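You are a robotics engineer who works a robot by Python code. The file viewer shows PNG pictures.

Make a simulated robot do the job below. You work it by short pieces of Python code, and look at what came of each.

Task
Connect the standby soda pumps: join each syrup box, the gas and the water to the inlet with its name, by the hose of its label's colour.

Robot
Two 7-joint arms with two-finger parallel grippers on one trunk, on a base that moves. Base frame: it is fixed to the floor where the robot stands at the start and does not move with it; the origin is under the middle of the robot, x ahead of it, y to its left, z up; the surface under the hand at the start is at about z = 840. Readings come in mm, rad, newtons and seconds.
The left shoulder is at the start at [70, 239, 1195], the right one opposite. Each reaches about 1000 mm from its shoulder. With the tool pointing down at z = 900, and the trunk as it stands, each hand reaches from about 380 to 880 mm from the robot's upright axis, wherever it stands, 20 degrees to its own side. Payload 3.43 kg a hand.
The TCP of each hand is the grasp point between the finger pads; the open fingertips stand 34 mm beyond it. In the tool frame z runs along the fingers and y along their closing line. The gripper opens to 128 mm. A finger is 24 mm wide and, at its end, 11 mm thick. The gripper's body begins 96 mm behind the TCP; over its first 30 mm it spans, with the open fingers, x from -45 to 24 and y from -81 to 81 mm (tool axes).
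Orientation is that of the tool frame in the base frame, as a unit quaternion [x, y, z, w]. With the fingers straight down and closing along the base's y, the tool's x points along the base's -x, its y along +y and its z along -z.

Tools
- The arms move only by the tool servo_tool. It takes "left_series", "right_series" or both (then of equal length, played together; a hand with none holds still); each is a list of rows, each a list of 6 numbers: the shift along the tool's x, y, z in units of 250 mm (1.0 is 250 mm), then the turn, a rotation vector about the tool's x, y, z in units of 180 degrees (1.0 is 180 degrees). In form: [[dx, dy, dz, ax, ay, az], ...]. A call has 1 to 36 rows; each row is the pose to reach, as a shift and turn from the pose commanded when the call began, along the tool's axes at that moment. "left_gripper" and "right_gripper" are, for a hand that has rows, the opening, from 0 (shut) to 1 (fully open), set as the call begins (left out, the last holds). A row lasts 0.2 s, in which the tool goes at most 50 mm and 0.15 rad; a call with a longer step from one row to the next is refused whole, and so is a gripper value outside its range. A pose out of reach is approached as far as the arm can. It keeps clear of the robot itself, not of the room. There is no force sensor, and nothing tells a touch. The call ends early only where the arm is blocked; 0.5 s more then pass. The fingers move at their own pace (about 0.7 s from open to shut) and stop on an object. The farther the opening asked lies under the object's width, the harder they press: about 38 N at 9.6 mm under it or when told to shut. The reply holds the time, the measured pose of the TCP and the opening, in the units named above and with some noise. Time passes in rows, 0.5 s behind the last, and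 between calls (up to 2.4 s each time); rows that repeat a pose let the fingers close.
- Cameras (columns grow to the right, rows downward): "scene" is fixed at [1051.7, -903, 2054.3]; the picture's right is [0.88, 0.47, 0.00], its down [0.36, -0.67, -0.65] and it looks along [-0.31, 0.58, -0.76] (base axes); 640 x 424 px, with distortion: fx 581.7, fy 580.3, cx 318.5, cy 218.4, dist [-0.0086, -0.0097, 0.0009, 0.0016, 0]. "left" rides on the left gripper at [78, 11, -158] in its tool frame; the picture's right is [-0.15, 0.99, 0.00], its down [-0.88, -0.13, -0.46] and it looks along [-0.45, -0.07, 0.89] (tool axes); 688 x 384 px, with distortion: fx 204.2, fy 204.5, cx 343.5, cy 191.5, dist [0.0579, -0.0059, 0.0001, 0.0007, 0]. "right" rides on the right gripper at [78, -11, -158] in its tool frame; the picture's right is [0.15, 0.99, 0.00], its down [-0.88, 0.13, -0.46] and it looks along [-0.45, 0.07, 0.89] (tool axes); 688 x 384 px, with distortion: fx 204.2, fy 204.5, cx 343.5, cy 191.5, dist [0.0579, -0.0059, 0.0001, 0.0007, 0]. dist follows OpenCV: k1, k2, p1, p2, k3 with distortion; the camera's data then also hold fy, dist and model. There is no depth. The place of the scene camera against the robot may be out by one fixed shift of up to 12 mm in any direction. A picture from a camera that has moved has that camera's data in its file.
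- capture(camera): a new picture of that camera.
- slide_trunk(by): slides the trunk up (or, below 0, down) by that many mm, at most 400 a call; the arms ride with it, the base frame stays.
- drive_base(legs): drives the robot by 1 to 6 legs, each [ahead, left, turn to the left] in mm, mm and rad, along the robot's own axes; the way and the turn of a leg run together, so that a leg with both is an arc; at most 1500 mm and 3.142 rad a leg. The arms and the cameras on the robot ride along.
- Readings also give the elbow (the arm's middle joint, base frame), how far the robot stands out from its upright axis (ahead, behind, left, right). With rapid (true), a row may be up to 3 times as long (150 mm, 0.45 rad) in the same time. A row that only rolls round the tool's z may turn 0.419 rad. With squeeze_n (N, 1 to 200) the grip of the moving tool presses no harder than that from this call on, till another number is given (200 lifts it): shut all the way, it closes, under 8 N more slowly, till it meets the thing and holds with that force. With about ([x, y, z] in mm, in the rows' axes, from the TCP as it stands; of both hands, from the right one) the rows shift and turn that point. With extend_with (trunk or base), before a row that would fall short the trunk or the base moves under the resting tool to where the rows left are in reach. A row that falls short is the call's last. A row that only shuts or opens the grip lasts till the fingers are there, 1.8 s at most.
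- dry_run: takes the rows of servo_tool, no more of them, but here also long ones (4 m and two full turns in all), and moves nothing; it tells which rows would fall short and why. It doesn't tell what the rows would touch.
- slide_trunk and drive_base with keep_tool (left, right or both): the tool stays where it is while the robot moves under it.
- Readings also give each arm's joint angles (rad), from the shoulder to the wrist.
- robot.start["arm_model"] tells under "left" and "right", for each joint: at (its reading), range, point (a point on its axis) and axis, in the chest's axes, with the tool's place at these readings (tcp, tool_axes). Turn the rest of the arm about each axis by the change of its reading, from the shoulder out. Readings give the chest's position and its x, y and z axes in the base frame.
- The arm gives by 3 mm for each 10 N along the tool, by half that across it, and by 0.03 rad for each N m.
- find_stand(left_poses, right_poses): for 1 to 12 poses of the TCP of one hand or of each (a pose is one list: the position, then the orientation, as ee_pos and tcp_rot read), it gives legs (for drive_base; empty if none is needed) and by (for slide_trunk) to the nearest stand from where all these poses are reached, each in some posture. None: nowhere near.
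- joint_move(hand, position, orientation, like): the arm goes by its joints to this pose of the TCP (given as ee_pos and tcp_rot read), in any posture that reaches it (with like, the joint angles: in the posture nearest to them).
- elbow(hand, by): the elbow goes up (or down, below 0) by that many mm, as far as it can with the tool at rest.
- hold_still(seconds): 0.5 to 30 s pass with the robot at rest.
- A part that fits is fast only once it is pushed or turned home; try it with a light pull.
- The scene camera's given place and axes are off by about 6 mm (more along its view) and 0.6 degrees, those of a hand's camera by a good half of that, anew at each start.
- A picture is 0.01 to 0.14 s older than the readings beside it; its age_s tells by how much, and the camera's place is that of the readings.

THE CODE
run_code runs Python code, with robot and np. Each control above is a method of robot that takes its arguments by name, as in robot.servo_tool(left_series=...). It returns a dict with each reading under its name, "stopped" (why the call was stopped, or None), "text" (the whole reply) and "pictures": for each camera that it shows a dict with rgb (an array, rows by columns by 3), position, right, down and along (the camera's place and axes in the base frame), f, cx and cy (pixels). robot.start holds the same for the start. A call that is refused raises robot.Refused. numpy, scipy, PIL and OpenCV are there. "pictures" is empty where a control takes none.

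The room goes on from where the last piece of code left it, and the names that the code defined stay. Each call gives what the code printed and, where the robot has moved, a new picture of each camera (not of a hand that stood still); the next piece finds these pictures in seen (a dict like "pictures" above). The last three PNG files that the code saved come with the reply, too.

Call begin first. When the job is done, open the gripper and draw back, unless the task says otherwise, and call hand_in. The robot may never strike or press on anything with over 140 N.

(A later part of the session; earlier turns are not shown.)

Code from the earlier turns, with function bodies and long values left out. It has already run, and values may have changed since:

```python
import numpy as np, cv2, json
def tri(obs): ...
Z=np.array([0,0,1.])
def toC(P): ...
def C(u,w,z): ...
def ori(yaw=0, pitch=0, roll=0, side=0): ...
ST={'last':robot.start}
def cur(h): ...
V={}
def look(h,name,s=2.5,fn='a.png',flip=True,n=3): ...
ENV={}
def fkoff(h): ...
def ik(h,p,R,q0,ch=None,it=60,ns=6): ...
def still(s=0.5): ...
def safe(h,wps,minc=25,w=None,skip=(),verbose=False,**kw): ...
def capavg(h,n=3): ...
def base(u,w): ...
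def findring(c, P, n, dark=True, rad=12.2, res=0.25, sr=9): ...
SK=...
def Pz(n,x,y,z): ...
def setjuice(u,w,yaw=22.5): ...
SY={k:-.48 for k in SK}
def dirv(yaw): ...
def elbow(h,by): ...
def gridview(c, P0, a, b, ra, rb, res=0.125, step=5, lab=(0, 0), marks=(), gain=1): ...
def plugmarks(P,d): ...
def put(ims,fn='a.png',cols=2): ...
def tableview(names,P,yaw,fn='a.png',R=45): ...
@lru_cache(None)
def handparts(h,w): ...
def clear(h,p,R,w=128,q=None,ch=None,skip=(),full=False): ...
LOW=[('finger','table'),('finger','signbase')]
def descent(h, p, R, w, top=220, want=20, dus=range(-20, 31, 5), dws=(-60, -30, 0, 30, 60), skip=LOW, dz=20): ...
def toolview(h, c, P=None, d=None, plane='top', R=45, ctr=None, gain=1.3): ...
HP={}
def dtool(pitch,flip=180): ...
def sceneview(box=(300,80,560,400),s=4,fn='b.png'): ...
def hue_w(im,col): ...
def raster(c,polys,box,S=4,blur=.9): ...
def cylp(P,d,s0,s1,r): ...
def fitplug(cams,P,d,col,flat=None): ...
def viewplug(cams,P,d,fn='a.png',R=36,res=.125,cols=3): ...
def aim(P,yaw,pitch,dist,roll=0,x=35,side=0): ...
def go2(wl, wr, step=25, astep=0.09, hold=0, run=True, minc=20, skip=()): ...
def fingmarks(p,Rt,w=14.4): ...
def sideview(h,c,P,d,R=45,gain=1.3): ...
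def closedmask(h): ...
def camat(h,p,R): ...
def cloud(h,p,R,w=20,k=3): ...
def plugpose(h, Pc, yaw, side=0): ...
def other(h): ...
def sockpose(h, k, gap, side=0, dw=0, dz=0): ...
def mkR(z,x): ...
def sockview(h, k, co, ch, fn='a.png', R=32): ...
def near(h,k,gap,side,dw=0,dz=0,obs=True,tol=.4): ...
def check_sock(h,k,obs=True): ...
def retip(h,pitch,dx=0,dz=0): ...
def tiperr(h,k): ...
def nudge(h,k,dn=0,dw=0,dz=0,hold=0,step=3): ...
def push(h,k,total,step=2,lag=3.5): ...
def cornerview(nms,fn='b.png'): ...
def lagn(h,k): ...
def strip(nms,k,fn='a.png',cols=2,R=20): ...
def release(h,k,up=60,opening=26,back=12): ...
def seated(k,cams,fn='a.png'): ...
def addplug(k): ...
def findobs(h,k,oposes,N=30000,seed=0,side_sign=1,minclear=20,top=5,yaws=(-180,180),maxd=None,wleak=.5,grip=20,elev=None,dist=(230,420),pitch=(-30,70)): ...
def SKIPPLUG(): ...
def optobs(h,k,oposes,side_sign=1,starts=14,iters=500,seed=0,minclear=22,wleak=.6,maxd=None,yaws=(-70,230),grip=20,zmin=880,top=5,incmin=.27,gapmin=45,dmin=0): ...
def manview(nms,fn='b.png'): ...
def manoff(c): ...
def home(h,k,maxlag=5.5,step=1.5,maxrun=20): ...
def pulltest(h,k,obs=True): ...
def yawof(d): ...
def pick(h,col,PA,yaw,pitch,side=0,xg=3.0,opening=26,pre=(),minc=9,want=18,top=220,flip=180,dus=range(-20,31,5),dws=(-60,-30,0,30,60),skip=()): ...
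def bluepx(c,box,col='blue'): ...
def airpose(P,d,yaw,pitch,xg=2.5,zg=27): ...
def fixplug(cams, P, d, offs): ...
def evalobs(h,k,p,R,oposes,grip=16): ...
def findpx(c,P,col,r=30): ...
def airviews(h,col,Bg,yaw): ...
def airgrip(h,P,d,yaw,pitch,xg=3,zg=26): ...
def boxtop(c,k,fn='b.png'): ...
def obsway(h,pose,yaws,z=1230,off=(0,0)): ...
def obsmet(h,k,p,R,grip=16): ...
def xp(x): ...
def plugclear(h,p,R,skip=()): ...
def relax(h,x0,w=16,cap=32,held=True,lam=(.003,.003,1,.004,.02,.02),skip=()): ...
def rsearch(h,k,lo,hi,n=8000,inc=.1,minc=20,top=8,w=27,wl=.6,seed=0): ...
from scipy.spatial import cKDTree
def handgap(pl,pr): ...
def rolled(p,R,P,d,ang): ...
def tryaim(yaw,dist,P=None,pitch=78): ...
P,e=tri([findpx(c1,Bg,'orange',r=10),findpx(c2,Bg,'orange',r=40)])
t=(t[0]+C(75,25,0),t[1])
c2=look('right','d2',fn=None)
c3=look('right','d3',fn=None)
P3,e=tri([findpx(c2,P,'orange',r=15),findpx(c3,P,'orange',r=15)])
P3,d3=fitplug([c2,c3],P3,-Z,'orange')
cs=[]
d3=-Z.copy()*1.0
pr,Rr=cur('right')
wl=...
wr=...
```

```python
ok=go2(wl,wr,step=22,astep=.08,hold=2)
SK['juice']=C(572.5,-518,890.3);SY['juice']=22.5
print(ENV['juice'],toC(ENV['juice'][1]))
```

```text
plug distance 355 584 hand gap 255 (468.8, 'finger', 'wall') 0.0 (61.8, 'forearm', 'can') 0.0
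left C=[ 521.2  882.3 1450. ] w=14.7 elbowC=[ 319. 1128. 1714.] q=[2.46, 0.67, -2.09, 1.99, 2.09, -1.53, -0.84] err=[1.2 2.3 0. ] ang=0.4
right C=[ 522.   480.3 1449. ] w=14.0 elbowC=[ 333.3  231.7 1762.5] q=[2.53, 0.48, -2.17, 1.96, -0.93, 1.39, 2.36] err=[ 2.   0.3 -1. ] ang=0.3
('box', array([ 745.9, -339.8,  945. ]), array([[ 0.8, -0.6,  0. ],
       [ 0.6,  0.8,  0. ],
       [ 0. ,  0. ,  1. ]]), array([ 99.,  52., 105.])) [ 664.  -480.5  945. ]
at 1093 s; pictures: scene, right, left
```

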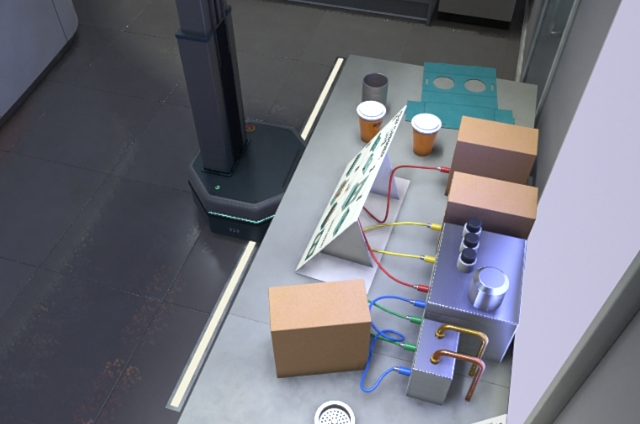

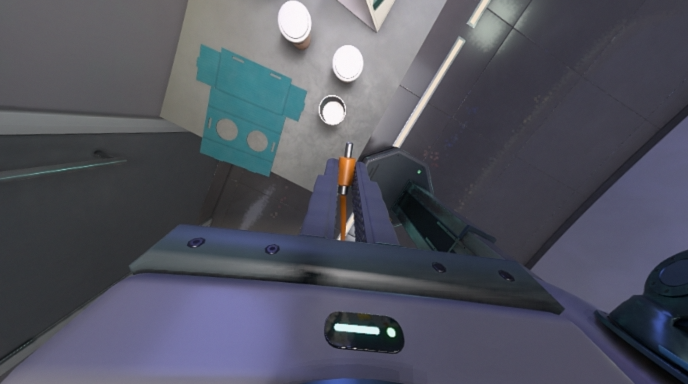

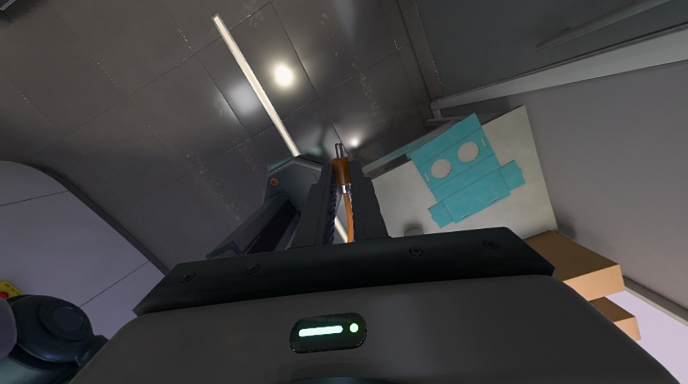

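```python
base(85,-345)
still(1)
c=sceneview((150,0,560,424),3)
```

```text
None [  78.8 -371.1    0. ] -0.11273143592278208
left C=[ 585.1 -134.3 1449.4] w=14.7 elbowC=[ 383.7  107.6 1714.1] q=[2.46, 0.67, -2.09, 1.99, 2.09, -1.53, -0.84]
right C=[ 580.3 -539.  1450.4] w=14.0 elbowC=[ 389.7 -786.5 1764.5] q=[2.53, 0.48, -2.17, 1.96, -0.93, 1.39, 2.36]
at 1099 s; pictures: scene, right, left, b.png
```

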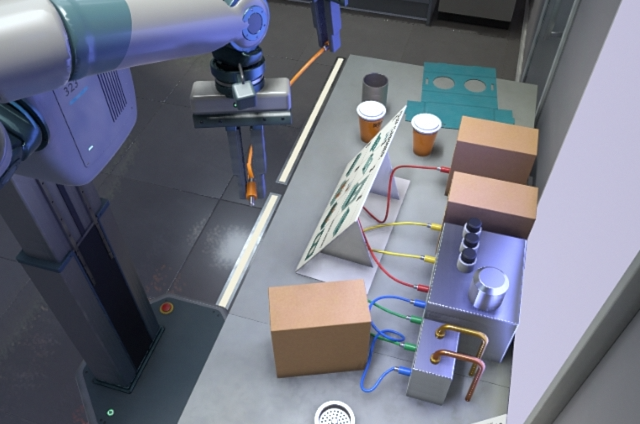

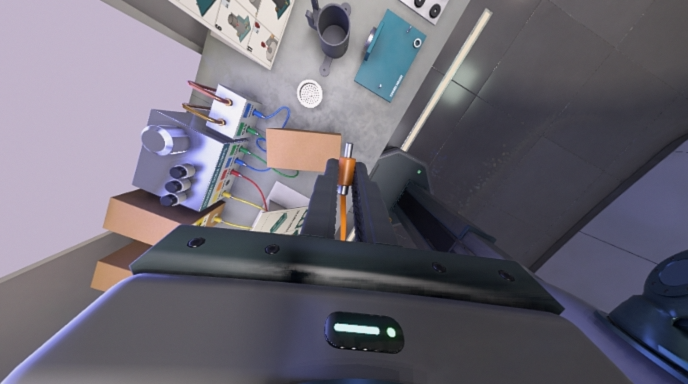

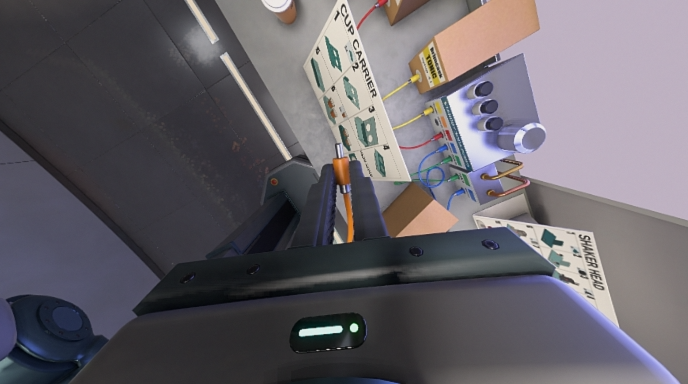

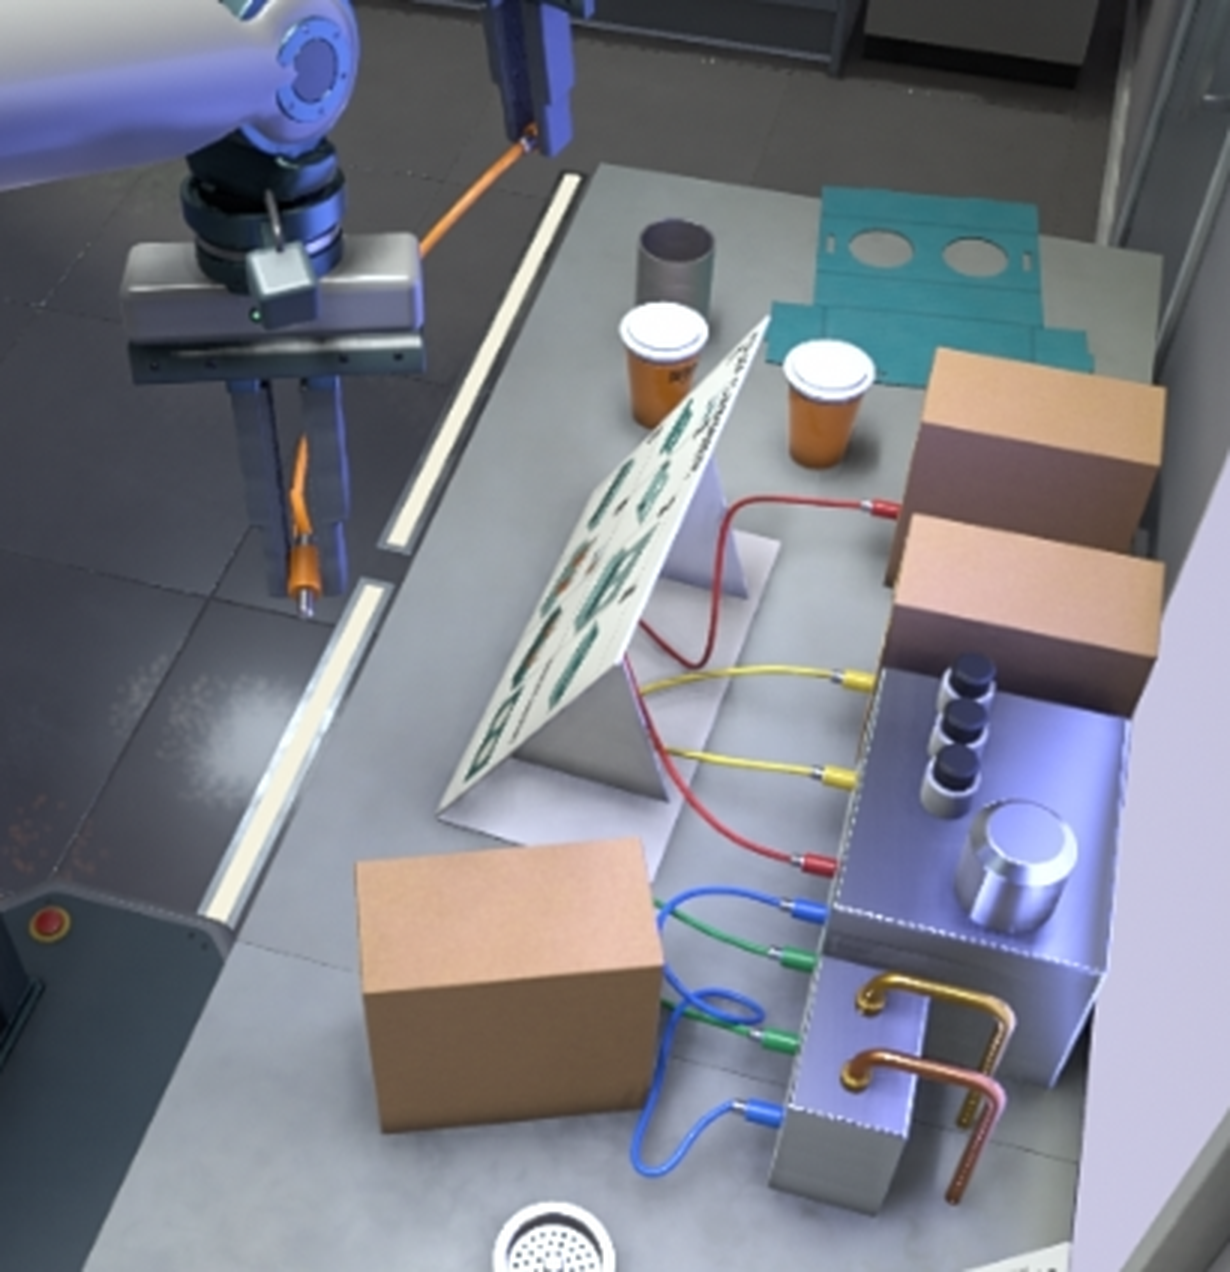

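```python
op=[sockpose('right','juice',g,0) for g in(14,-15)]
for g in op: print(toC(g[0]),clear('right',*g,16,skip=LOW))
def rsearch2(h,k,lo,hi,op,n=8000,inc=(.1,.5),minc=20,top=8,w=16,wl=.6,seed=0,gap=45):
    rng=np.random.default_rng(seed);res=[];tree=cKDTree(np.concatenate([cloud(other(h),*o) for o in op]))
    for i in range(n):
        x=rng.uniform(lo,hi);m=obsmet(h,k,*xp(x))
        if not inc[0]<m[2]<inc[1] or m[3]<14 or m[0]<.3: continue
        res.append((m[0]*(1+wl*m[1]),x,m))
    res.sort(key=lambda r:r[0]);out=[]
    for s,x,m in res[:1500]:
        p,R=xp(x);cl=min(clear(h,p,R,w),plugclear(h,p,R)) if w<20 else clear(h,p,R,w)
        if cl[0]>minc:
            gp=tree.query(cloud(h,p,R,k=6))[0].min()
            if gp<gap: continue
            q,e=ik(h,p-fkoff(h),R,np.array(ST['last'][h+'_joint angles']),None)
            print(np.round(x).tolist(),np.round(m,2).tolist(),cl,round(gp),'ik %.2f'%e);out.append(x)
            if len(out)>=top: break
    return out
o=rsearch2('left','juice',(410,-380,885,-10,0,-25),(540,-150,980,80,25,15),op,inc=(.12,.45))
```

```text
[ 525.6 -537.4  915.3] (31.3, 'finger', 'juice')
[ 552.4 -526.3  915.3] (2.3, 'finger', 'juice')
[415.0, -279.0, 931.0, 18.0, 25.0, 1.0] [0.54, 0.82, 0.15, 20.0] (55.2, 'finger', 'table') 151 ik 0.00
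[424.0, -310.0, 921.0, 50.0, 23.0, 4.0] [0.56, 0.89, 0.12, 24.7] (44.1, 'finger', 'table') 85 ik 0.00
[435.0, -342.0, 905.0, 35.0, 21.0, 3.0] [0.55, 0.96, 0.14, 47.0] (26.458359624705928, 'plug', 'table') 68 ik 0.00
[433.0, -329.0, 918.0, 26.0, 22.0, 4.0] [0.56, 1.0, 0.15, 49.0] (40.22760449408401, 'plug', 'table') 86 ik 0.00
[440.0, -351.0, 905.0, 12.0, 25.0, 1.0] [0.61, 1.02, 0.21, 28.0] (25.66951811421582, 'plug', 'table') 80 ik 0.00
[419.0, -354.0, 922.0, 28.0, 14.0, 2.0] [0.64, 1.05, 0.14, 69.0] (45.82403285056517, 'plug', 'table') 73 ik 0.00
[428.0, -349.0, 937.0, 21.0, 16.0, 7.0] [0.64, 1.24, 0.13, 45.0] (59.1, 'finger', 'table') 66 ik 0.00
[432.0, -358.0, 920.0, 19.0, 17.0, 0.0] [0.7, 1.09, 0.14, 49.0] (42.71634430096026, 'plug', 'table') 73 ik 0.00
at 1099 s; pictures: none, as the robot has not moved
```

```python
for x in[(425,-300,915,25,22,0),(425,-290,905,22,20,-10),(420,-270,900,25,22,-10),(415,-250,900,25,24,-8),(415,-250,890,20,24,-12)]:
    print(x,np.round(obsmet('left','juice',*xp(x)),2),clear('left',*xp(x),16))
wl=[(C(540,-180,1350),ori(50,10,180)),(C(490,-230,1200),ori(30,12,180)),(C(460,-260,1020),ori(25,15,180))]
wr=[(C(540,-550,1350),ori(-35,10,180)),(C(490,-560,1200),ori(5,12,180)),(C(465,-562,1020),ori(22.5,13,180))]
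go2(wl,wr,run=False)
ok=go2(wl,wr,step=20,astep=.08,hold=2)
```

```text
(425, -300, 915, 25, 22, 0) [ 0.5  0.8  0.1 30. ] (39.0, 'finger', 'table')
(425, -290, 905, 22, 20, -10) [ 0.7  0.7  0.1 81. ] (27.5, 'finger', 'table')
(420, -270, 900, 25, 22, -10) [ 0.6  0.6  0.1 55. ] (24.5, 'finger', 'table')
(415, -250, 900, 25, 24, -8) [ 0.5  0.6  0.1 18. ] (26.2, 'finger', 'table')
(415, -250, 890, 20, 24, -12) [ 0.6  0.5  0.1 39. ] (16.4, 'finger', 'table')
   [ 540. -180. 1350.] (223.7, 'finger', 'sign') ikerr 0.000 [2.33, 0.64, -2.08, 2.27, 1.91, -1.33, -0.84]
   [ 490. -230. 1200.] (152.4, 'finger', 'sign') ikerr 0.000 [2.04, 0.43, -2.18, 2.49, 1.39, -1.17, -0.61]
   [ 460. -260. 1020.] (88.3, 'finger', 'sign') ikerr 0.003 [1.53, 0.27, -2.3, 2.38, 0.86, -1.36, -0.4]
   [ 540. -550. 1350.] (238.0, 'finger', 'juice') ikerr 0.000 [2.4, 0.59, -2.15, 2.29, -1.23, 1.21, 2.06]
   [ 490. -560. 1200.] (110.3, 'finger', 'juice') ikerr 0.072 [1.55, 0.8, -1.61, 2.49, -1.79, 1.56, 1.6]
   [ 465. -562. 1020.] (70.6, 'finger', 'juice') ikerr 0.077 [0.67, 0.85, -1.27, 2.46, -2.45, 1.62, 1.05]
plug distance 303 407 hand gap 159 (88.3, 'finger', 'sign') 0.003 (70.6, 'finger', 'juice') 0.077
plug distance 303 408 hand gap 159 (88.3, 'finger', 'sign') 0.003 (70.6, 'finger', 'juice') 0.077
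NOT RUN
at 1099 s; pictures: none, as the robot has not moved
```

```python
base(8,-400)
wl=[(C(520,-190,1350),ori(50,10,180)),(C(490,-230,1200),ori(30,12,180)),(C(460,-260,1020),ori(25,15,180))]
wr=[(C(520,-565,1350),ori(-35,10,180)),(C(490,-565,1200),ori(5,12,180)),(C(465,-562,1020),ori(22.5,13,180))]
go2(wl,wr,run=False)
ok=go2(wl,wr,step=20,astep=.08,hold=2)
```

```text
None [   7.8 -403.8    0. ] 0.05915590261646505
left C=[ 517.  -165.9 1448. ] w=14.7 elbowC=[ 317.5   80.3 1712.9] q=[2.45, 0.66, -2.09, 1.98, 2.09, -1.53, -0.84]
right C=[ 512.7 -569.  1449.4] w=14.0 elbowC=[ 321.3 -813.2 1760.2] q=[2.52, 0.48, -2.18, 1.96, -0.94, 1.39, 2.36]
   [ 520. -190. 1350.] (234.2, 'finger', 'sign') ikerr 0.000 [2.29, 0.65, -2.1, 2.13, 1.88, -1.36, -0.98]
   [ 490. -230. 1200.] (152.4, 'finger', 'sign') ikerr 0.000 [2.03, 0.54, -2.2, 2.32, 1.44, -1.16, -0.9]
   [ 460. -260. 1020.] (88.3, 'finger', 'sign') ikerr 0.000 [1.59, 0.4, -2.28, 2.25, 0.91, -1.24, -0.66]
   [ 520. -565. 1350.] (242.2, 'finger', 'juice') ikerr 0.000 [2.34, 0.54, -2.15, 2.13, -1.23, 1.22, 1.96]
   [ 490. -565. 1200.] (111.2, 'finger', 'juice') ikerr 0.000 [2.07, 0.59, -2.26, 2.35, -1.77, 1.01, 1.65]
   [ 465. -562. 1020.] (60.5, 'finger', 'juice') ikerr 0.000 [1.58, 0.61, -2.28, 2.27, -2.32, 1.02, 1.53]
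plug distance 303 408 hand gap 159 (88.3, 'finger', 'sign') 0.0 (60.5, 'finger', 'juice') 0.0
plug distance 303 409 hand gap 159 (88.3, 'finger', 'sign') 0.0 (60.5, 'finger', 'juice') 0.0
left C=[ 458.3 -261.8 1019.3] w=14.7 elbowC=[ 480.7   -5.9 1421.3] q=[1.55, 0.43, -2.23, 2.25, 0.9, -1.28, -0.68] err=[-1.7 -1.8 -0.7] ang=0.2
right C=[ 464.1 -561.8 1020.5] w=14.1 elbowC=[ 436.  -878.5 1413.3] q=[1.52, 0.65, -2.19, 2.27, -2.31, 1.09, 1.47] err=[-0.9  0.2  0.5] ang=0.2
at 1109 s; pictures: scene, right, left
```

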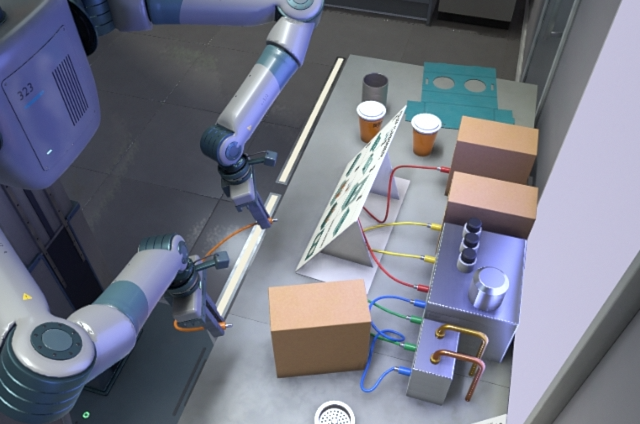

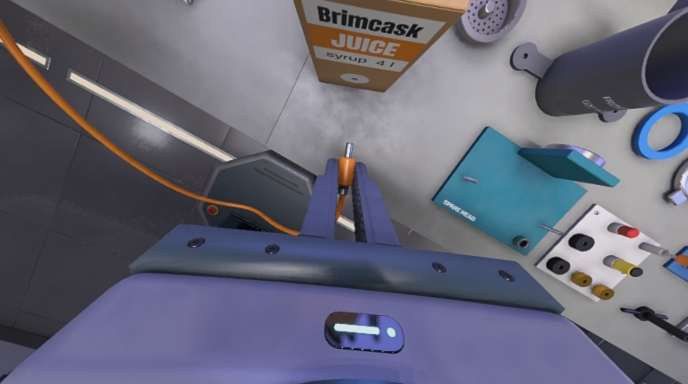

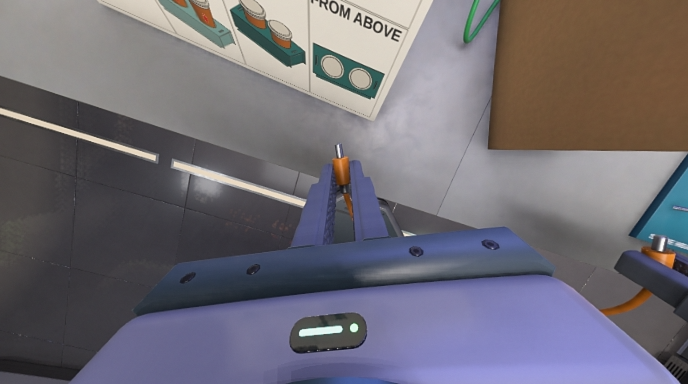

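```python
still();j0=look('right','j0',fn=None)
wl=[(C(440,-275,950),ori(25,19,180,-4)),xp((422,-282,905,24,22,-6))]
t=sockpose('right','juice',55,0)
wr=[(C(478,-557,960),t[1]),t]
ok=go2(wl,wr,step=14,astep=.06,hold=2,skip=LOW)
still(1);j1=look('right','j1',fn=None);j2=look('left','j2',fn=None)
n=dirv(22.5);a=np.cross(Z,n)
for c in(j0,j1,j2):
    f=findring(c,SK['juice'],-n,False,19.5);print(None if not f else (toC(f[0]),f[1]))
put([gridview(c,SK['juice'],-a,Z,(-60,60),(-55,45),res=.2,marks=[SK['juice']+r*(np.outer(np.cos(np.linspace(0,6.28,40)),a)+np.outer(np.sin(np.linspace(0,6.28,40)),Z)) for r in(19.5,3.6)]) for c in(j0,j1,j2)])
```

```text
plug distance 277 299 hand gap 152 (65.3, 'finger', 'sign') 0.0 (49.4, 'cam', 'juice') 0.0
left C=[ 421.9 -282.   906.1] w=14.7 elbowC=[ 444.3  -17.7 1274.3] q=[1.17, 0.4, -2.23, 2.14, 0.43, -1.44, -0.57] err=[-0.1  0.   1.1] ang=0.3
right C=[ 485.7 -553.2  914.2] w=14.0 elbowC=[ 427.8 -859.5 1327.1] q=[1.28, 0.6, -2.14, 2.01, -2.43, 1.0, 1.39] err=[-2.  -0.1 -1.1] ang=0.2
(array([ 572.4, -517.6,  884.8]), 0.9836786985397339)
(array([ 572.2, -517.4,  884.4]), 0.9917600750923157)
(array([ 571.6, -515.9,  891.4]), 0.8474072217941284)
at 1113 s; pictures: scene, right, left, a.png
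```

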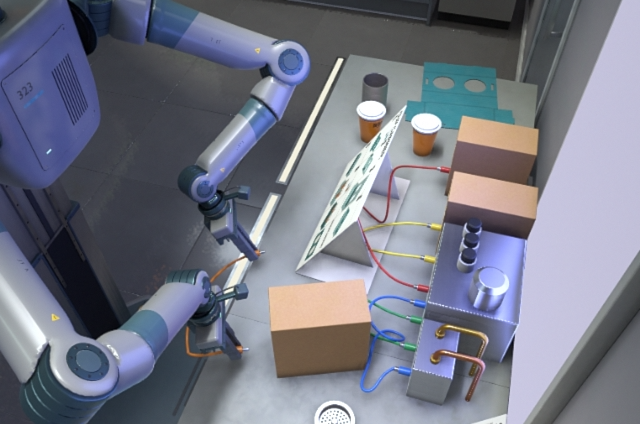

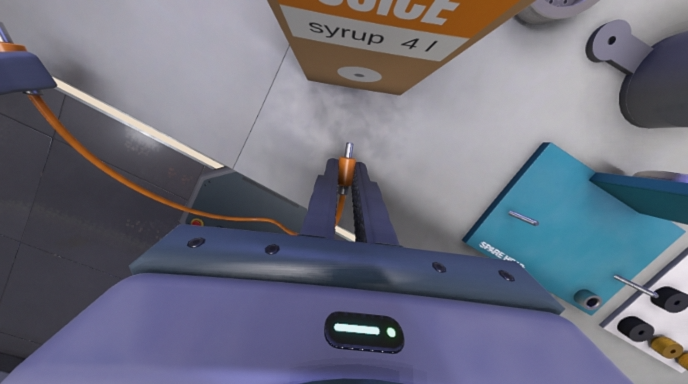

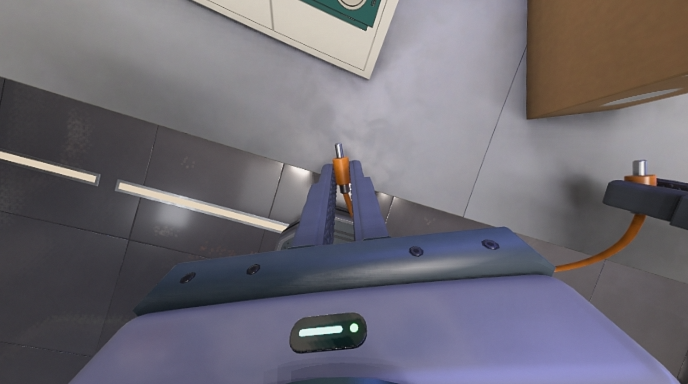

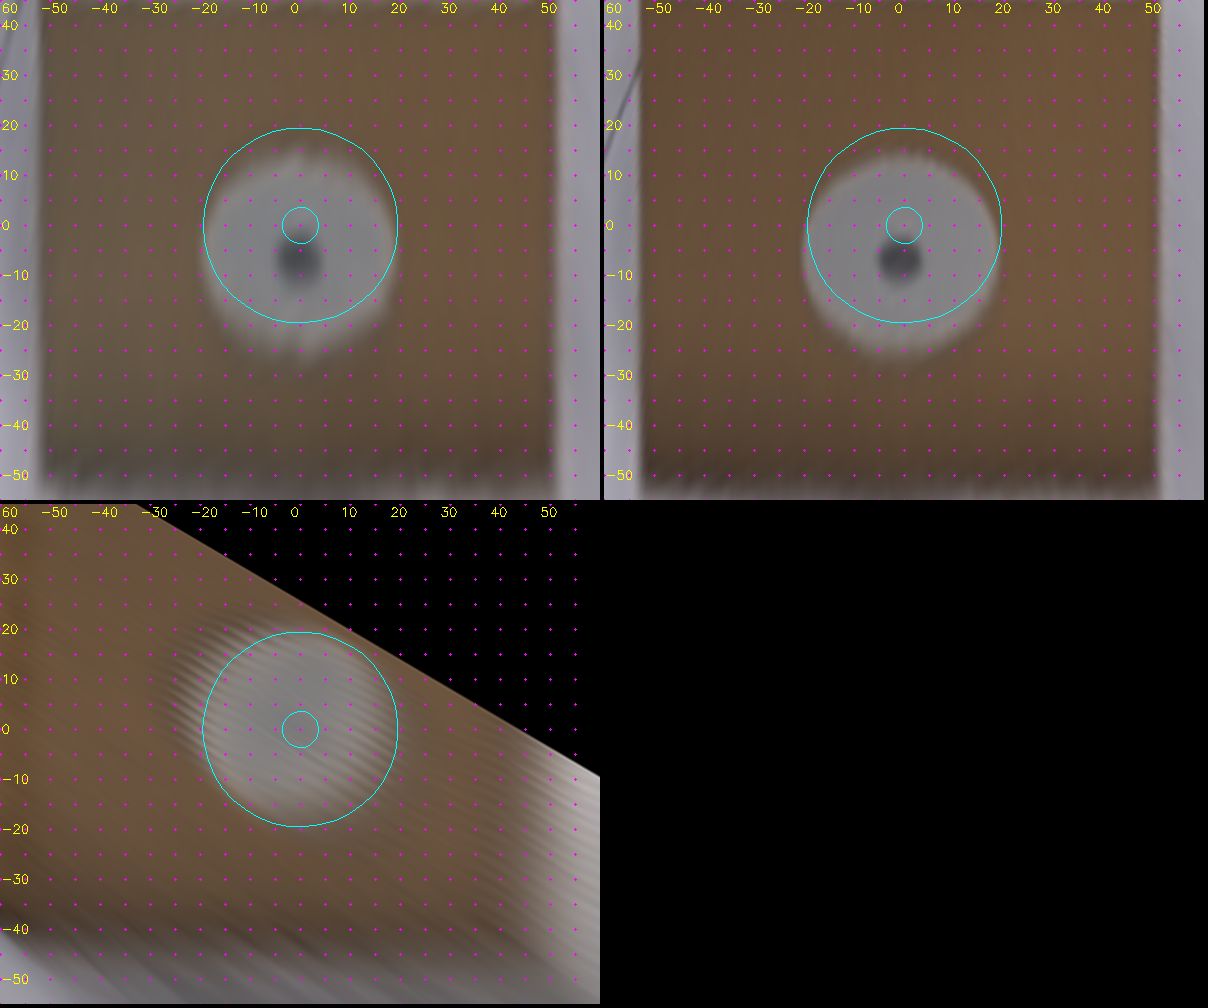

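```python
SK['juice']=C(572.5,-518,890.3)-0.9*n+0.8*a
ctr=toC(SK['juice']+99*n);setjuice(ctr[0],ctr[1]);print(ctr)
safe('left',[xp((414,-286,905,22,22,-6))],skip=LOW,step=5)
t=sockpose('right','juice',16,0)
ok=safe('right',[t],skip=LOW,step=10)
near('right','juice',14,0);boxtop(V['ch'],'juice')
```

```text
[ 662.8 -479.7  890.3]
left C=[ 412.4 -286.3  906.8] w=14.7 elbowC=[ 436.   -14.2 1262. ] q=[1.13, 0.42, -2.19, 2.16, 0.4, -1.46, -0.64] err=[-1.6 -0.3  1.8] ang=0.3
right C=[ 520.4 -535.8  914.9] w=14.0 elbowC=[ 440.6 -836.9 1332.4] q=[1.31, 0.54, -2.13, 1.91, -2.34, 0.96, 1.33] err=[-2.3  2.  -0.4] ang=0.3
by readings: gap 15.0 dw -0.2 dz 1.5  yaw -0.0 pitch -0.1
ring seen off by [-0.7  1.6  1.6] 0.86
right C=[ 524.6 -537.9  917. ] w=14.0 elbowC=[ 441.1 -836.7 1333.6] q=[1.31, 0.55, -2.12, 1.9, -2.33, 0.96, 1.31] err=[ 0.1 -0.9  1.7] ang=0.3
at 1118 s; pictures: scene, right, left, a.png, b.png
```

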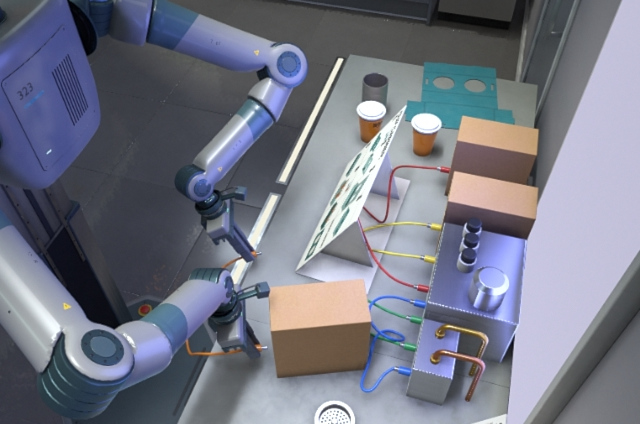

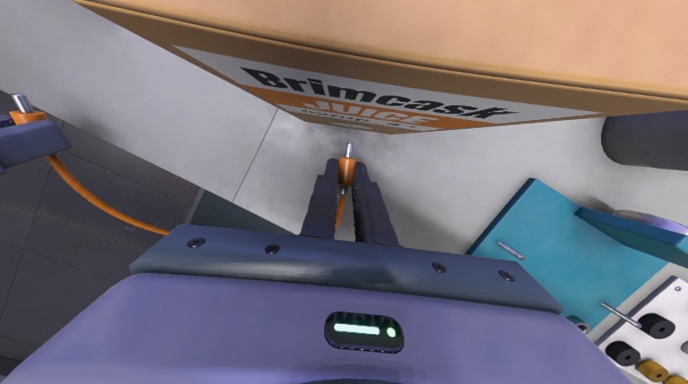

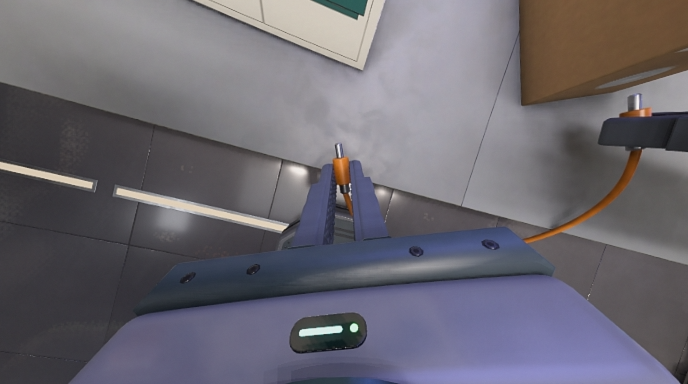

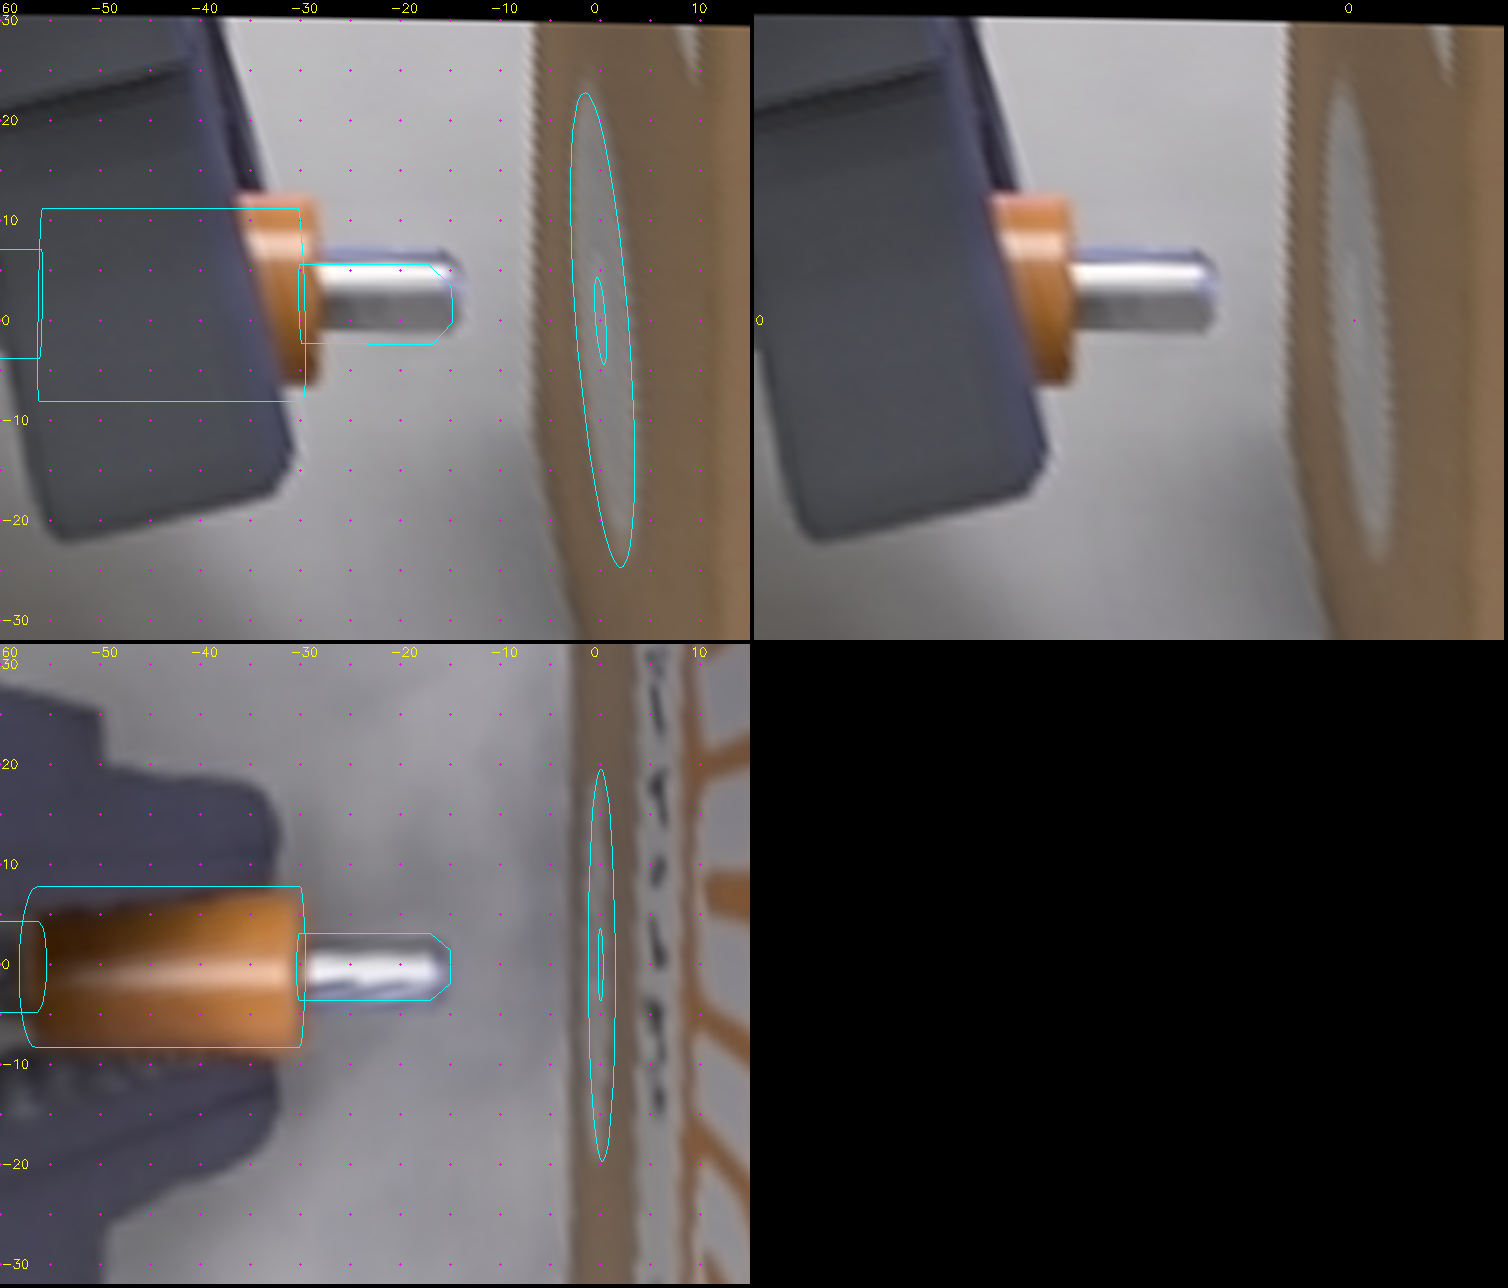

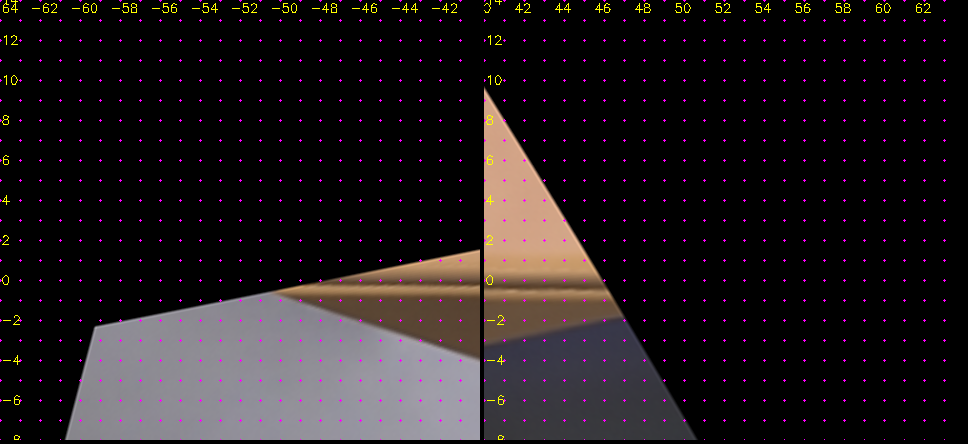

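```python
c14=V['ch']
near('right','juice',4,0,0.5,-0.2)
put([gridview(c,SK['juice']+s*52*a,-a,Z,(-10,10),(-30,60),res=.15,lab=(-s*52,0),step=2,gain=1.4) for c in(c14,V['ch']) for s in(1,-1)],'b.png',4)
```

```text
by readings: gap 3.7 dw -0.1 dz 0.6  yaw -0.2 pitch -0.4
ring seen off by [-0.7  1.8  1.1] 0.85
right C=[ 534.8 -533.2  915.5] w=14.2 elbowC=[ 444.3 -832.3 1331. ] q=[1.31, 0.53, -2.11, 1.87, -2.3, 0.96, 1.29] err=[ 1.2 -0.5  0.4] ang=0.5
at 1121 s; pictures: scene, right, a.png, b.png
```

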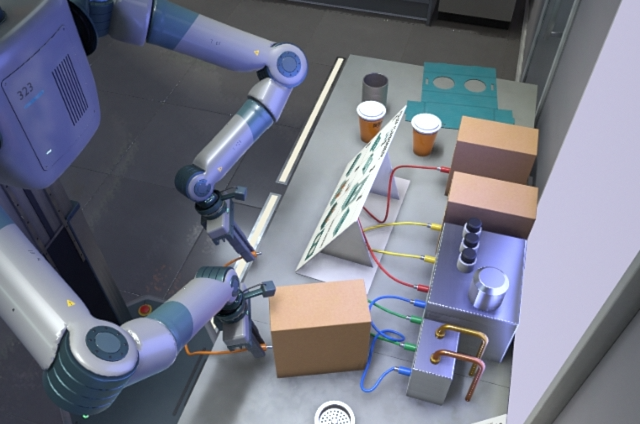

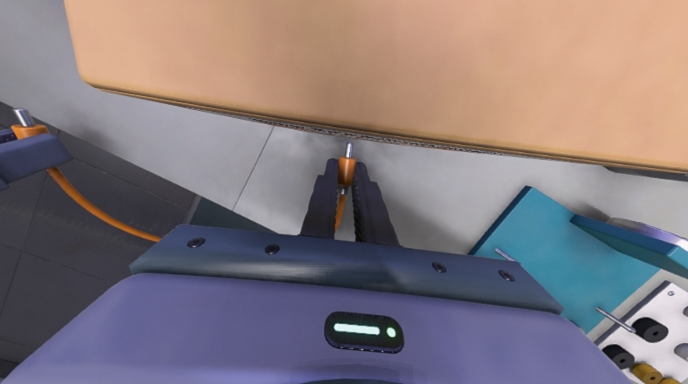

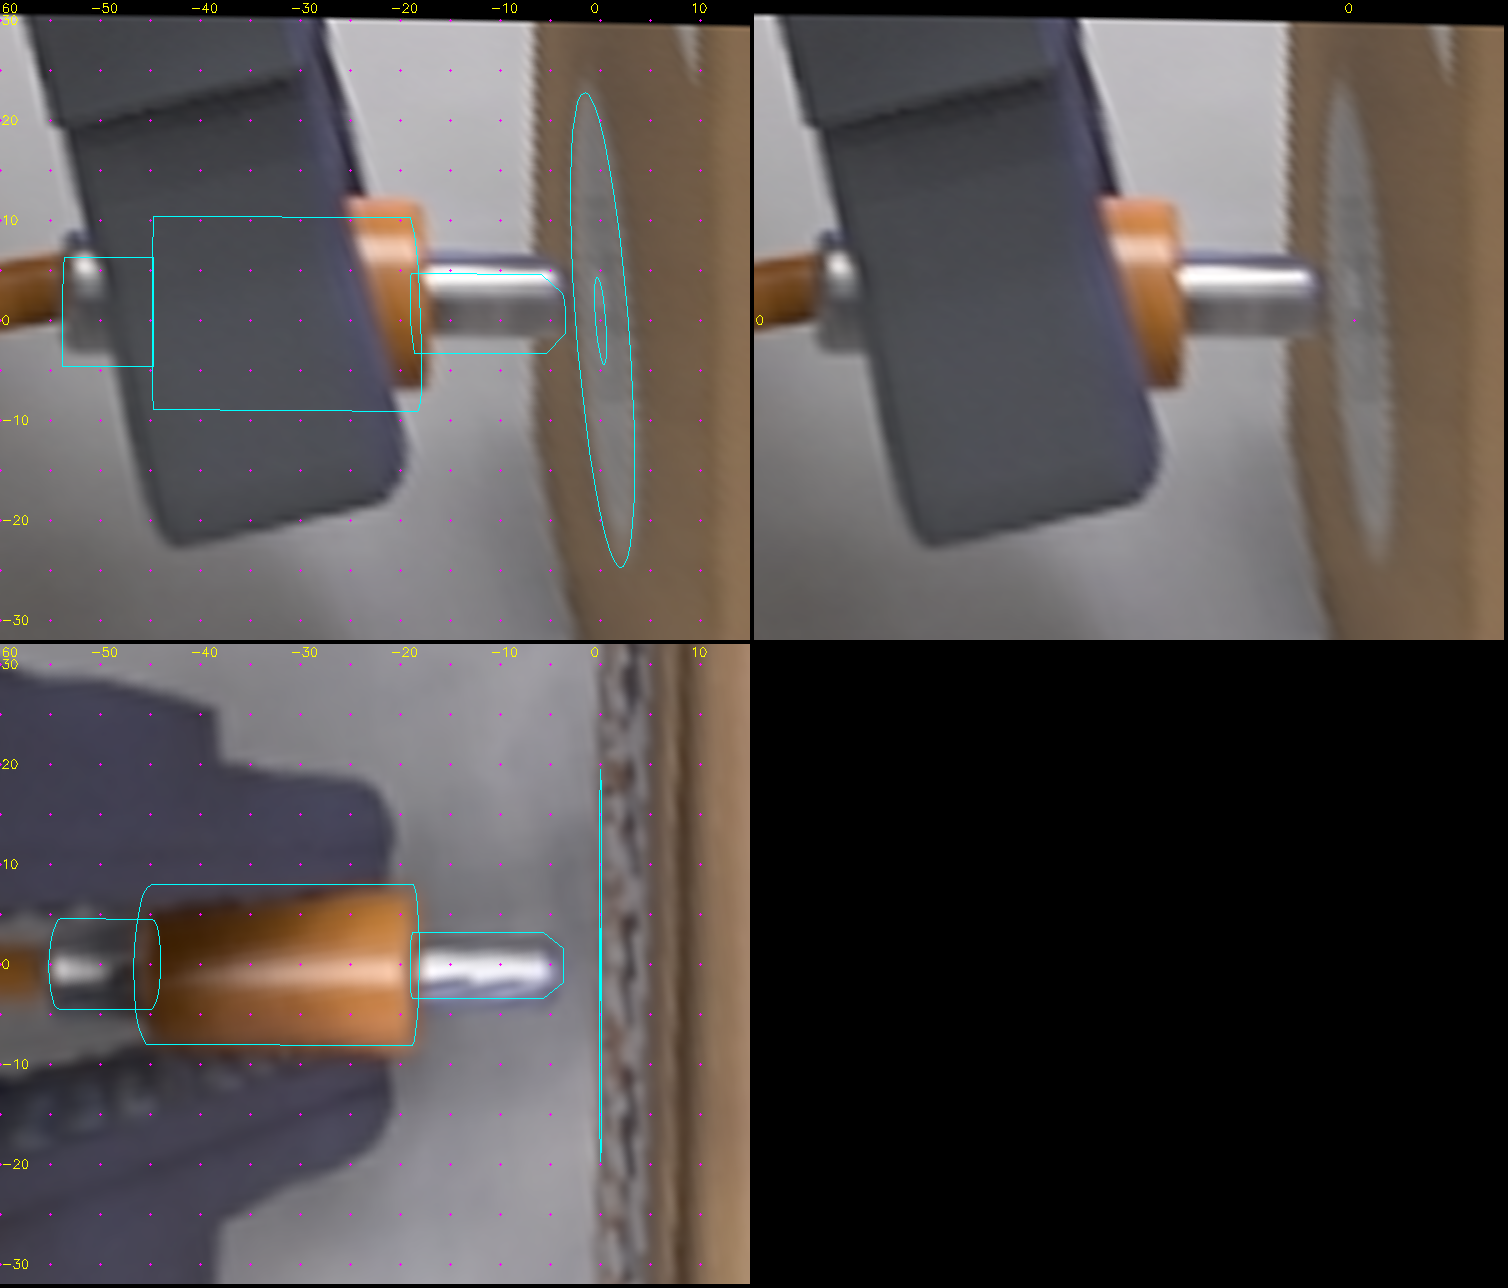

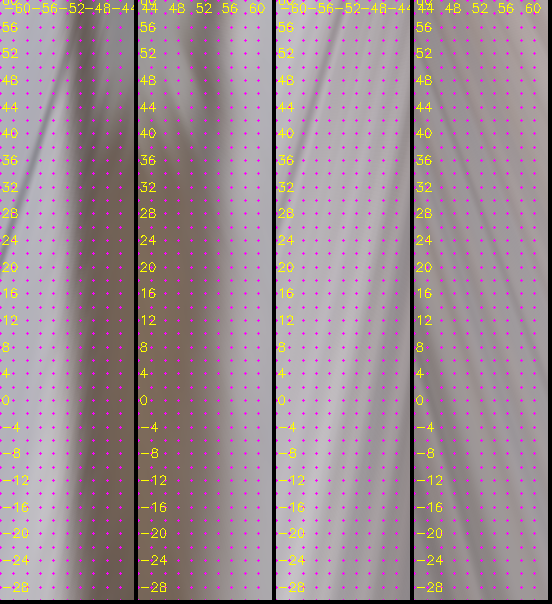

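```python
nudge('right','juice',0,0.2,-1.7,hold=2);still();check_sock('right','juice');boxtop(V['ch'],'juice')
```

```text
by readings: gap 4.1 dw 0.8 dz -1.5  yaw -0.2 pitch -0.4
ring seen off by [-0.7  1.8  1.1] 0.84
right C=[ 534.  -532.8  913.1] w=14.2 elbowC=[ 446.  -831.1 1332.4] q=[1.3, 0.52, -2.11, 1.87, -2.31, 0.96, 1.29] err=[ 0.6 -0.2 -0.3] ang=0.5
at 1122 s; pictures: scene, a.png, b.png
```

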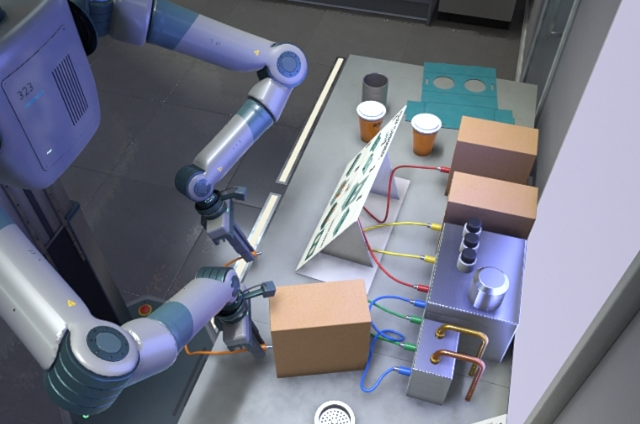

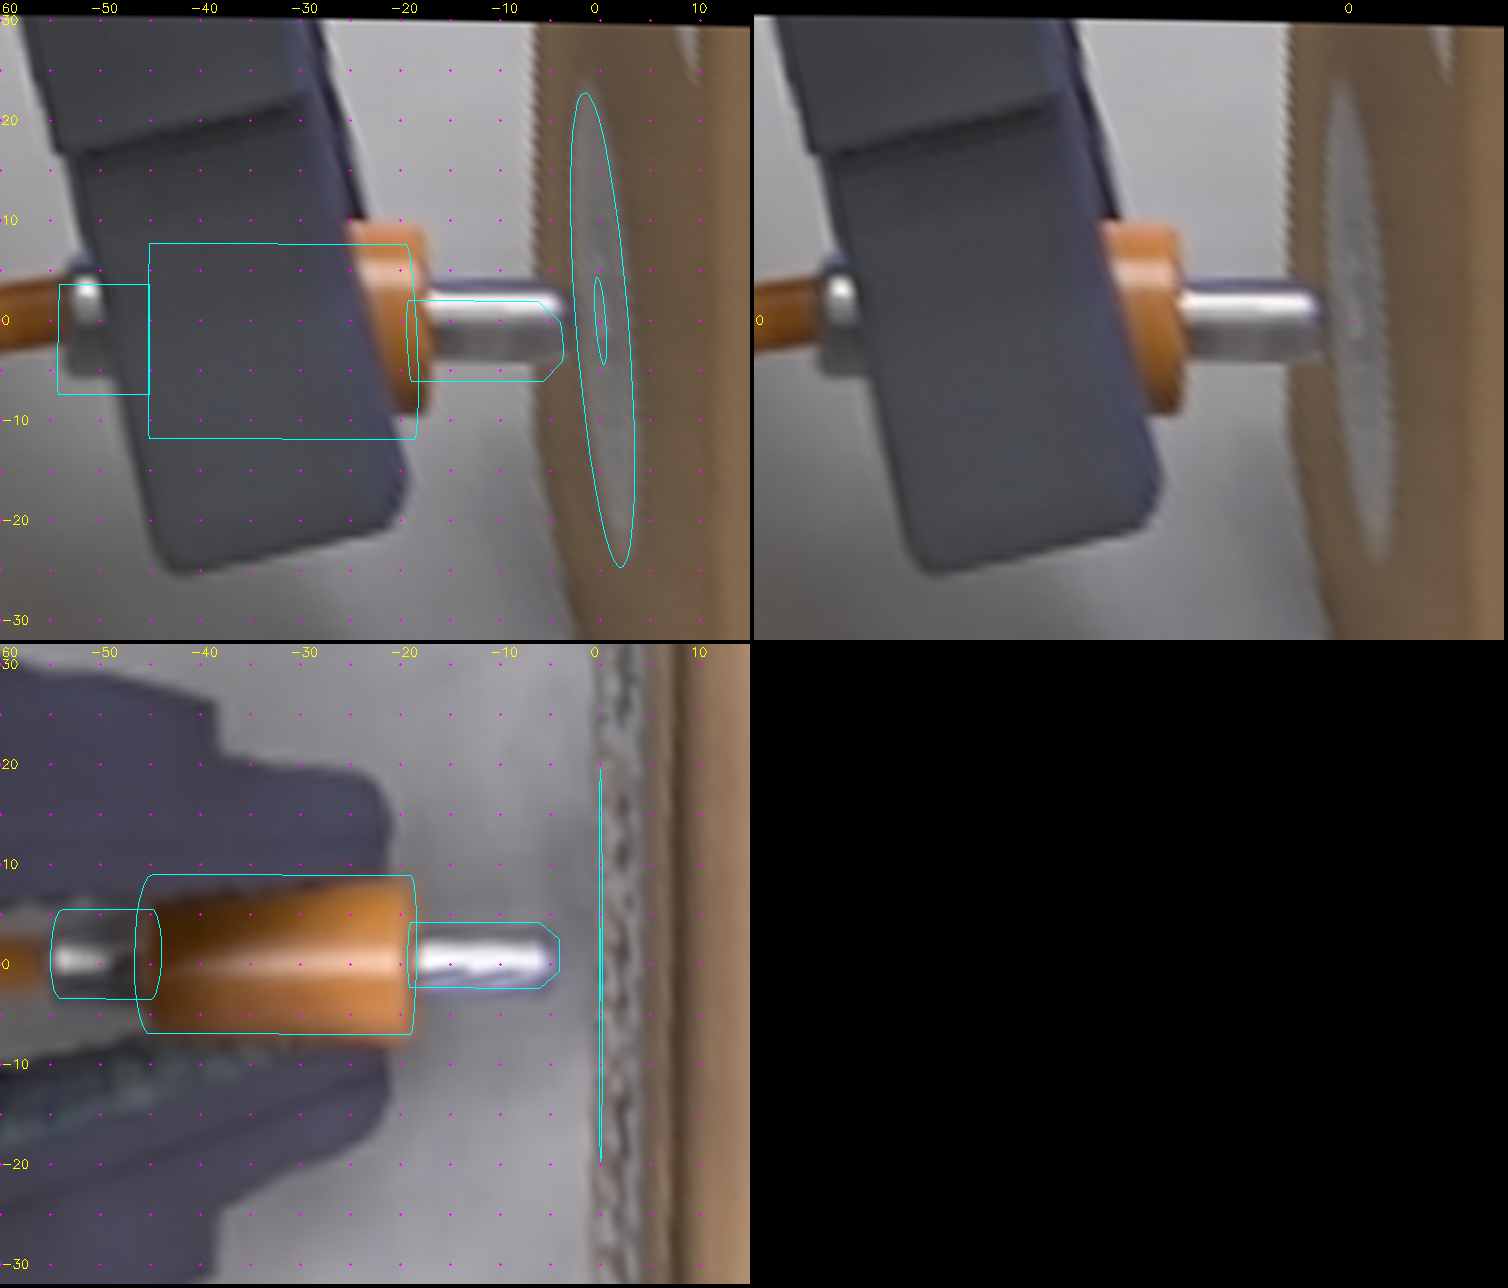

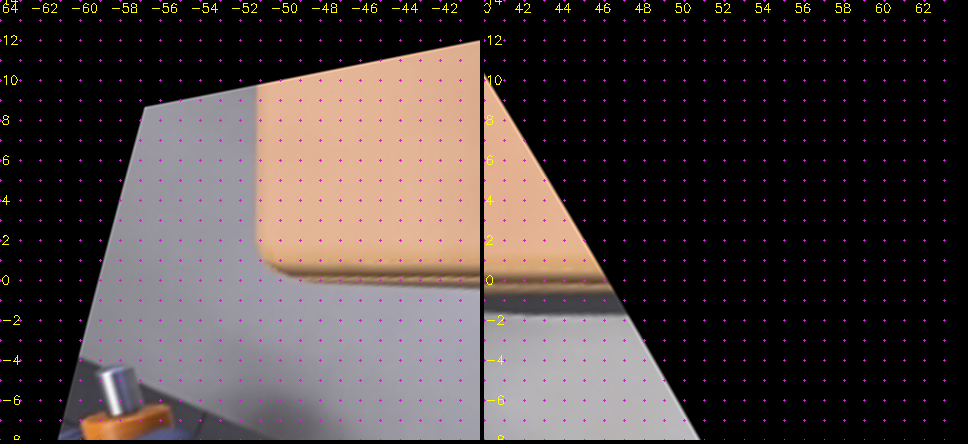

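```python
nudge('right','juice',0,-0.5,0.1,hold=1)
ok=push('right','juice',10.5,step=1.5,lag=2.6)
check_sock('right','juice');boxtop(V['ch'],'juice')
```

```text
cmd 2.3 gap,dw,dz [ 2.3  0.1 -4. ] lag -0.0 14.2
cmd 0.8 gap,dw,dz [ 1.  -1.4 -4.1] lag 0.2 14.2
cmd -0.7 gap,dw,dz [-0.1  0.6 -1.9] lag 0.6 14.2
cmd -2.2 gap,dw,dz [-2.5 -0.2 -3.1] lag -0.3 14.2
cmd -3.7 gap,dw,dz [-2.5 -0.  -3.2] lag 1.2 14.2
cmd -5.2 gap,dw,dz [-2.7 -0.1 -3.1] lag 2.5 14.2
cmd -6.7 gap,dw,dz [-7.1 -1.1 -2.7] lag -0.4 14.2
by readings: gap -6.0 dw -0.8 dz -2.4  yaw -0.3 pitch -0.5
ring seen off by [-1.9  4.7  1.6] 0.45
right C=[ 544.5 -529.7  912.9] w=14.2 elbowC=[ 448.6 -823.5 1334.3] q=[1.31, 0.51, -2.11, 1.83, -2.28, 0.94, 1.27] err=[ 1.2 -0.7 -0.6] ang=0.6
at 1126 s; pictures: scene, right, a.png, b.png
```

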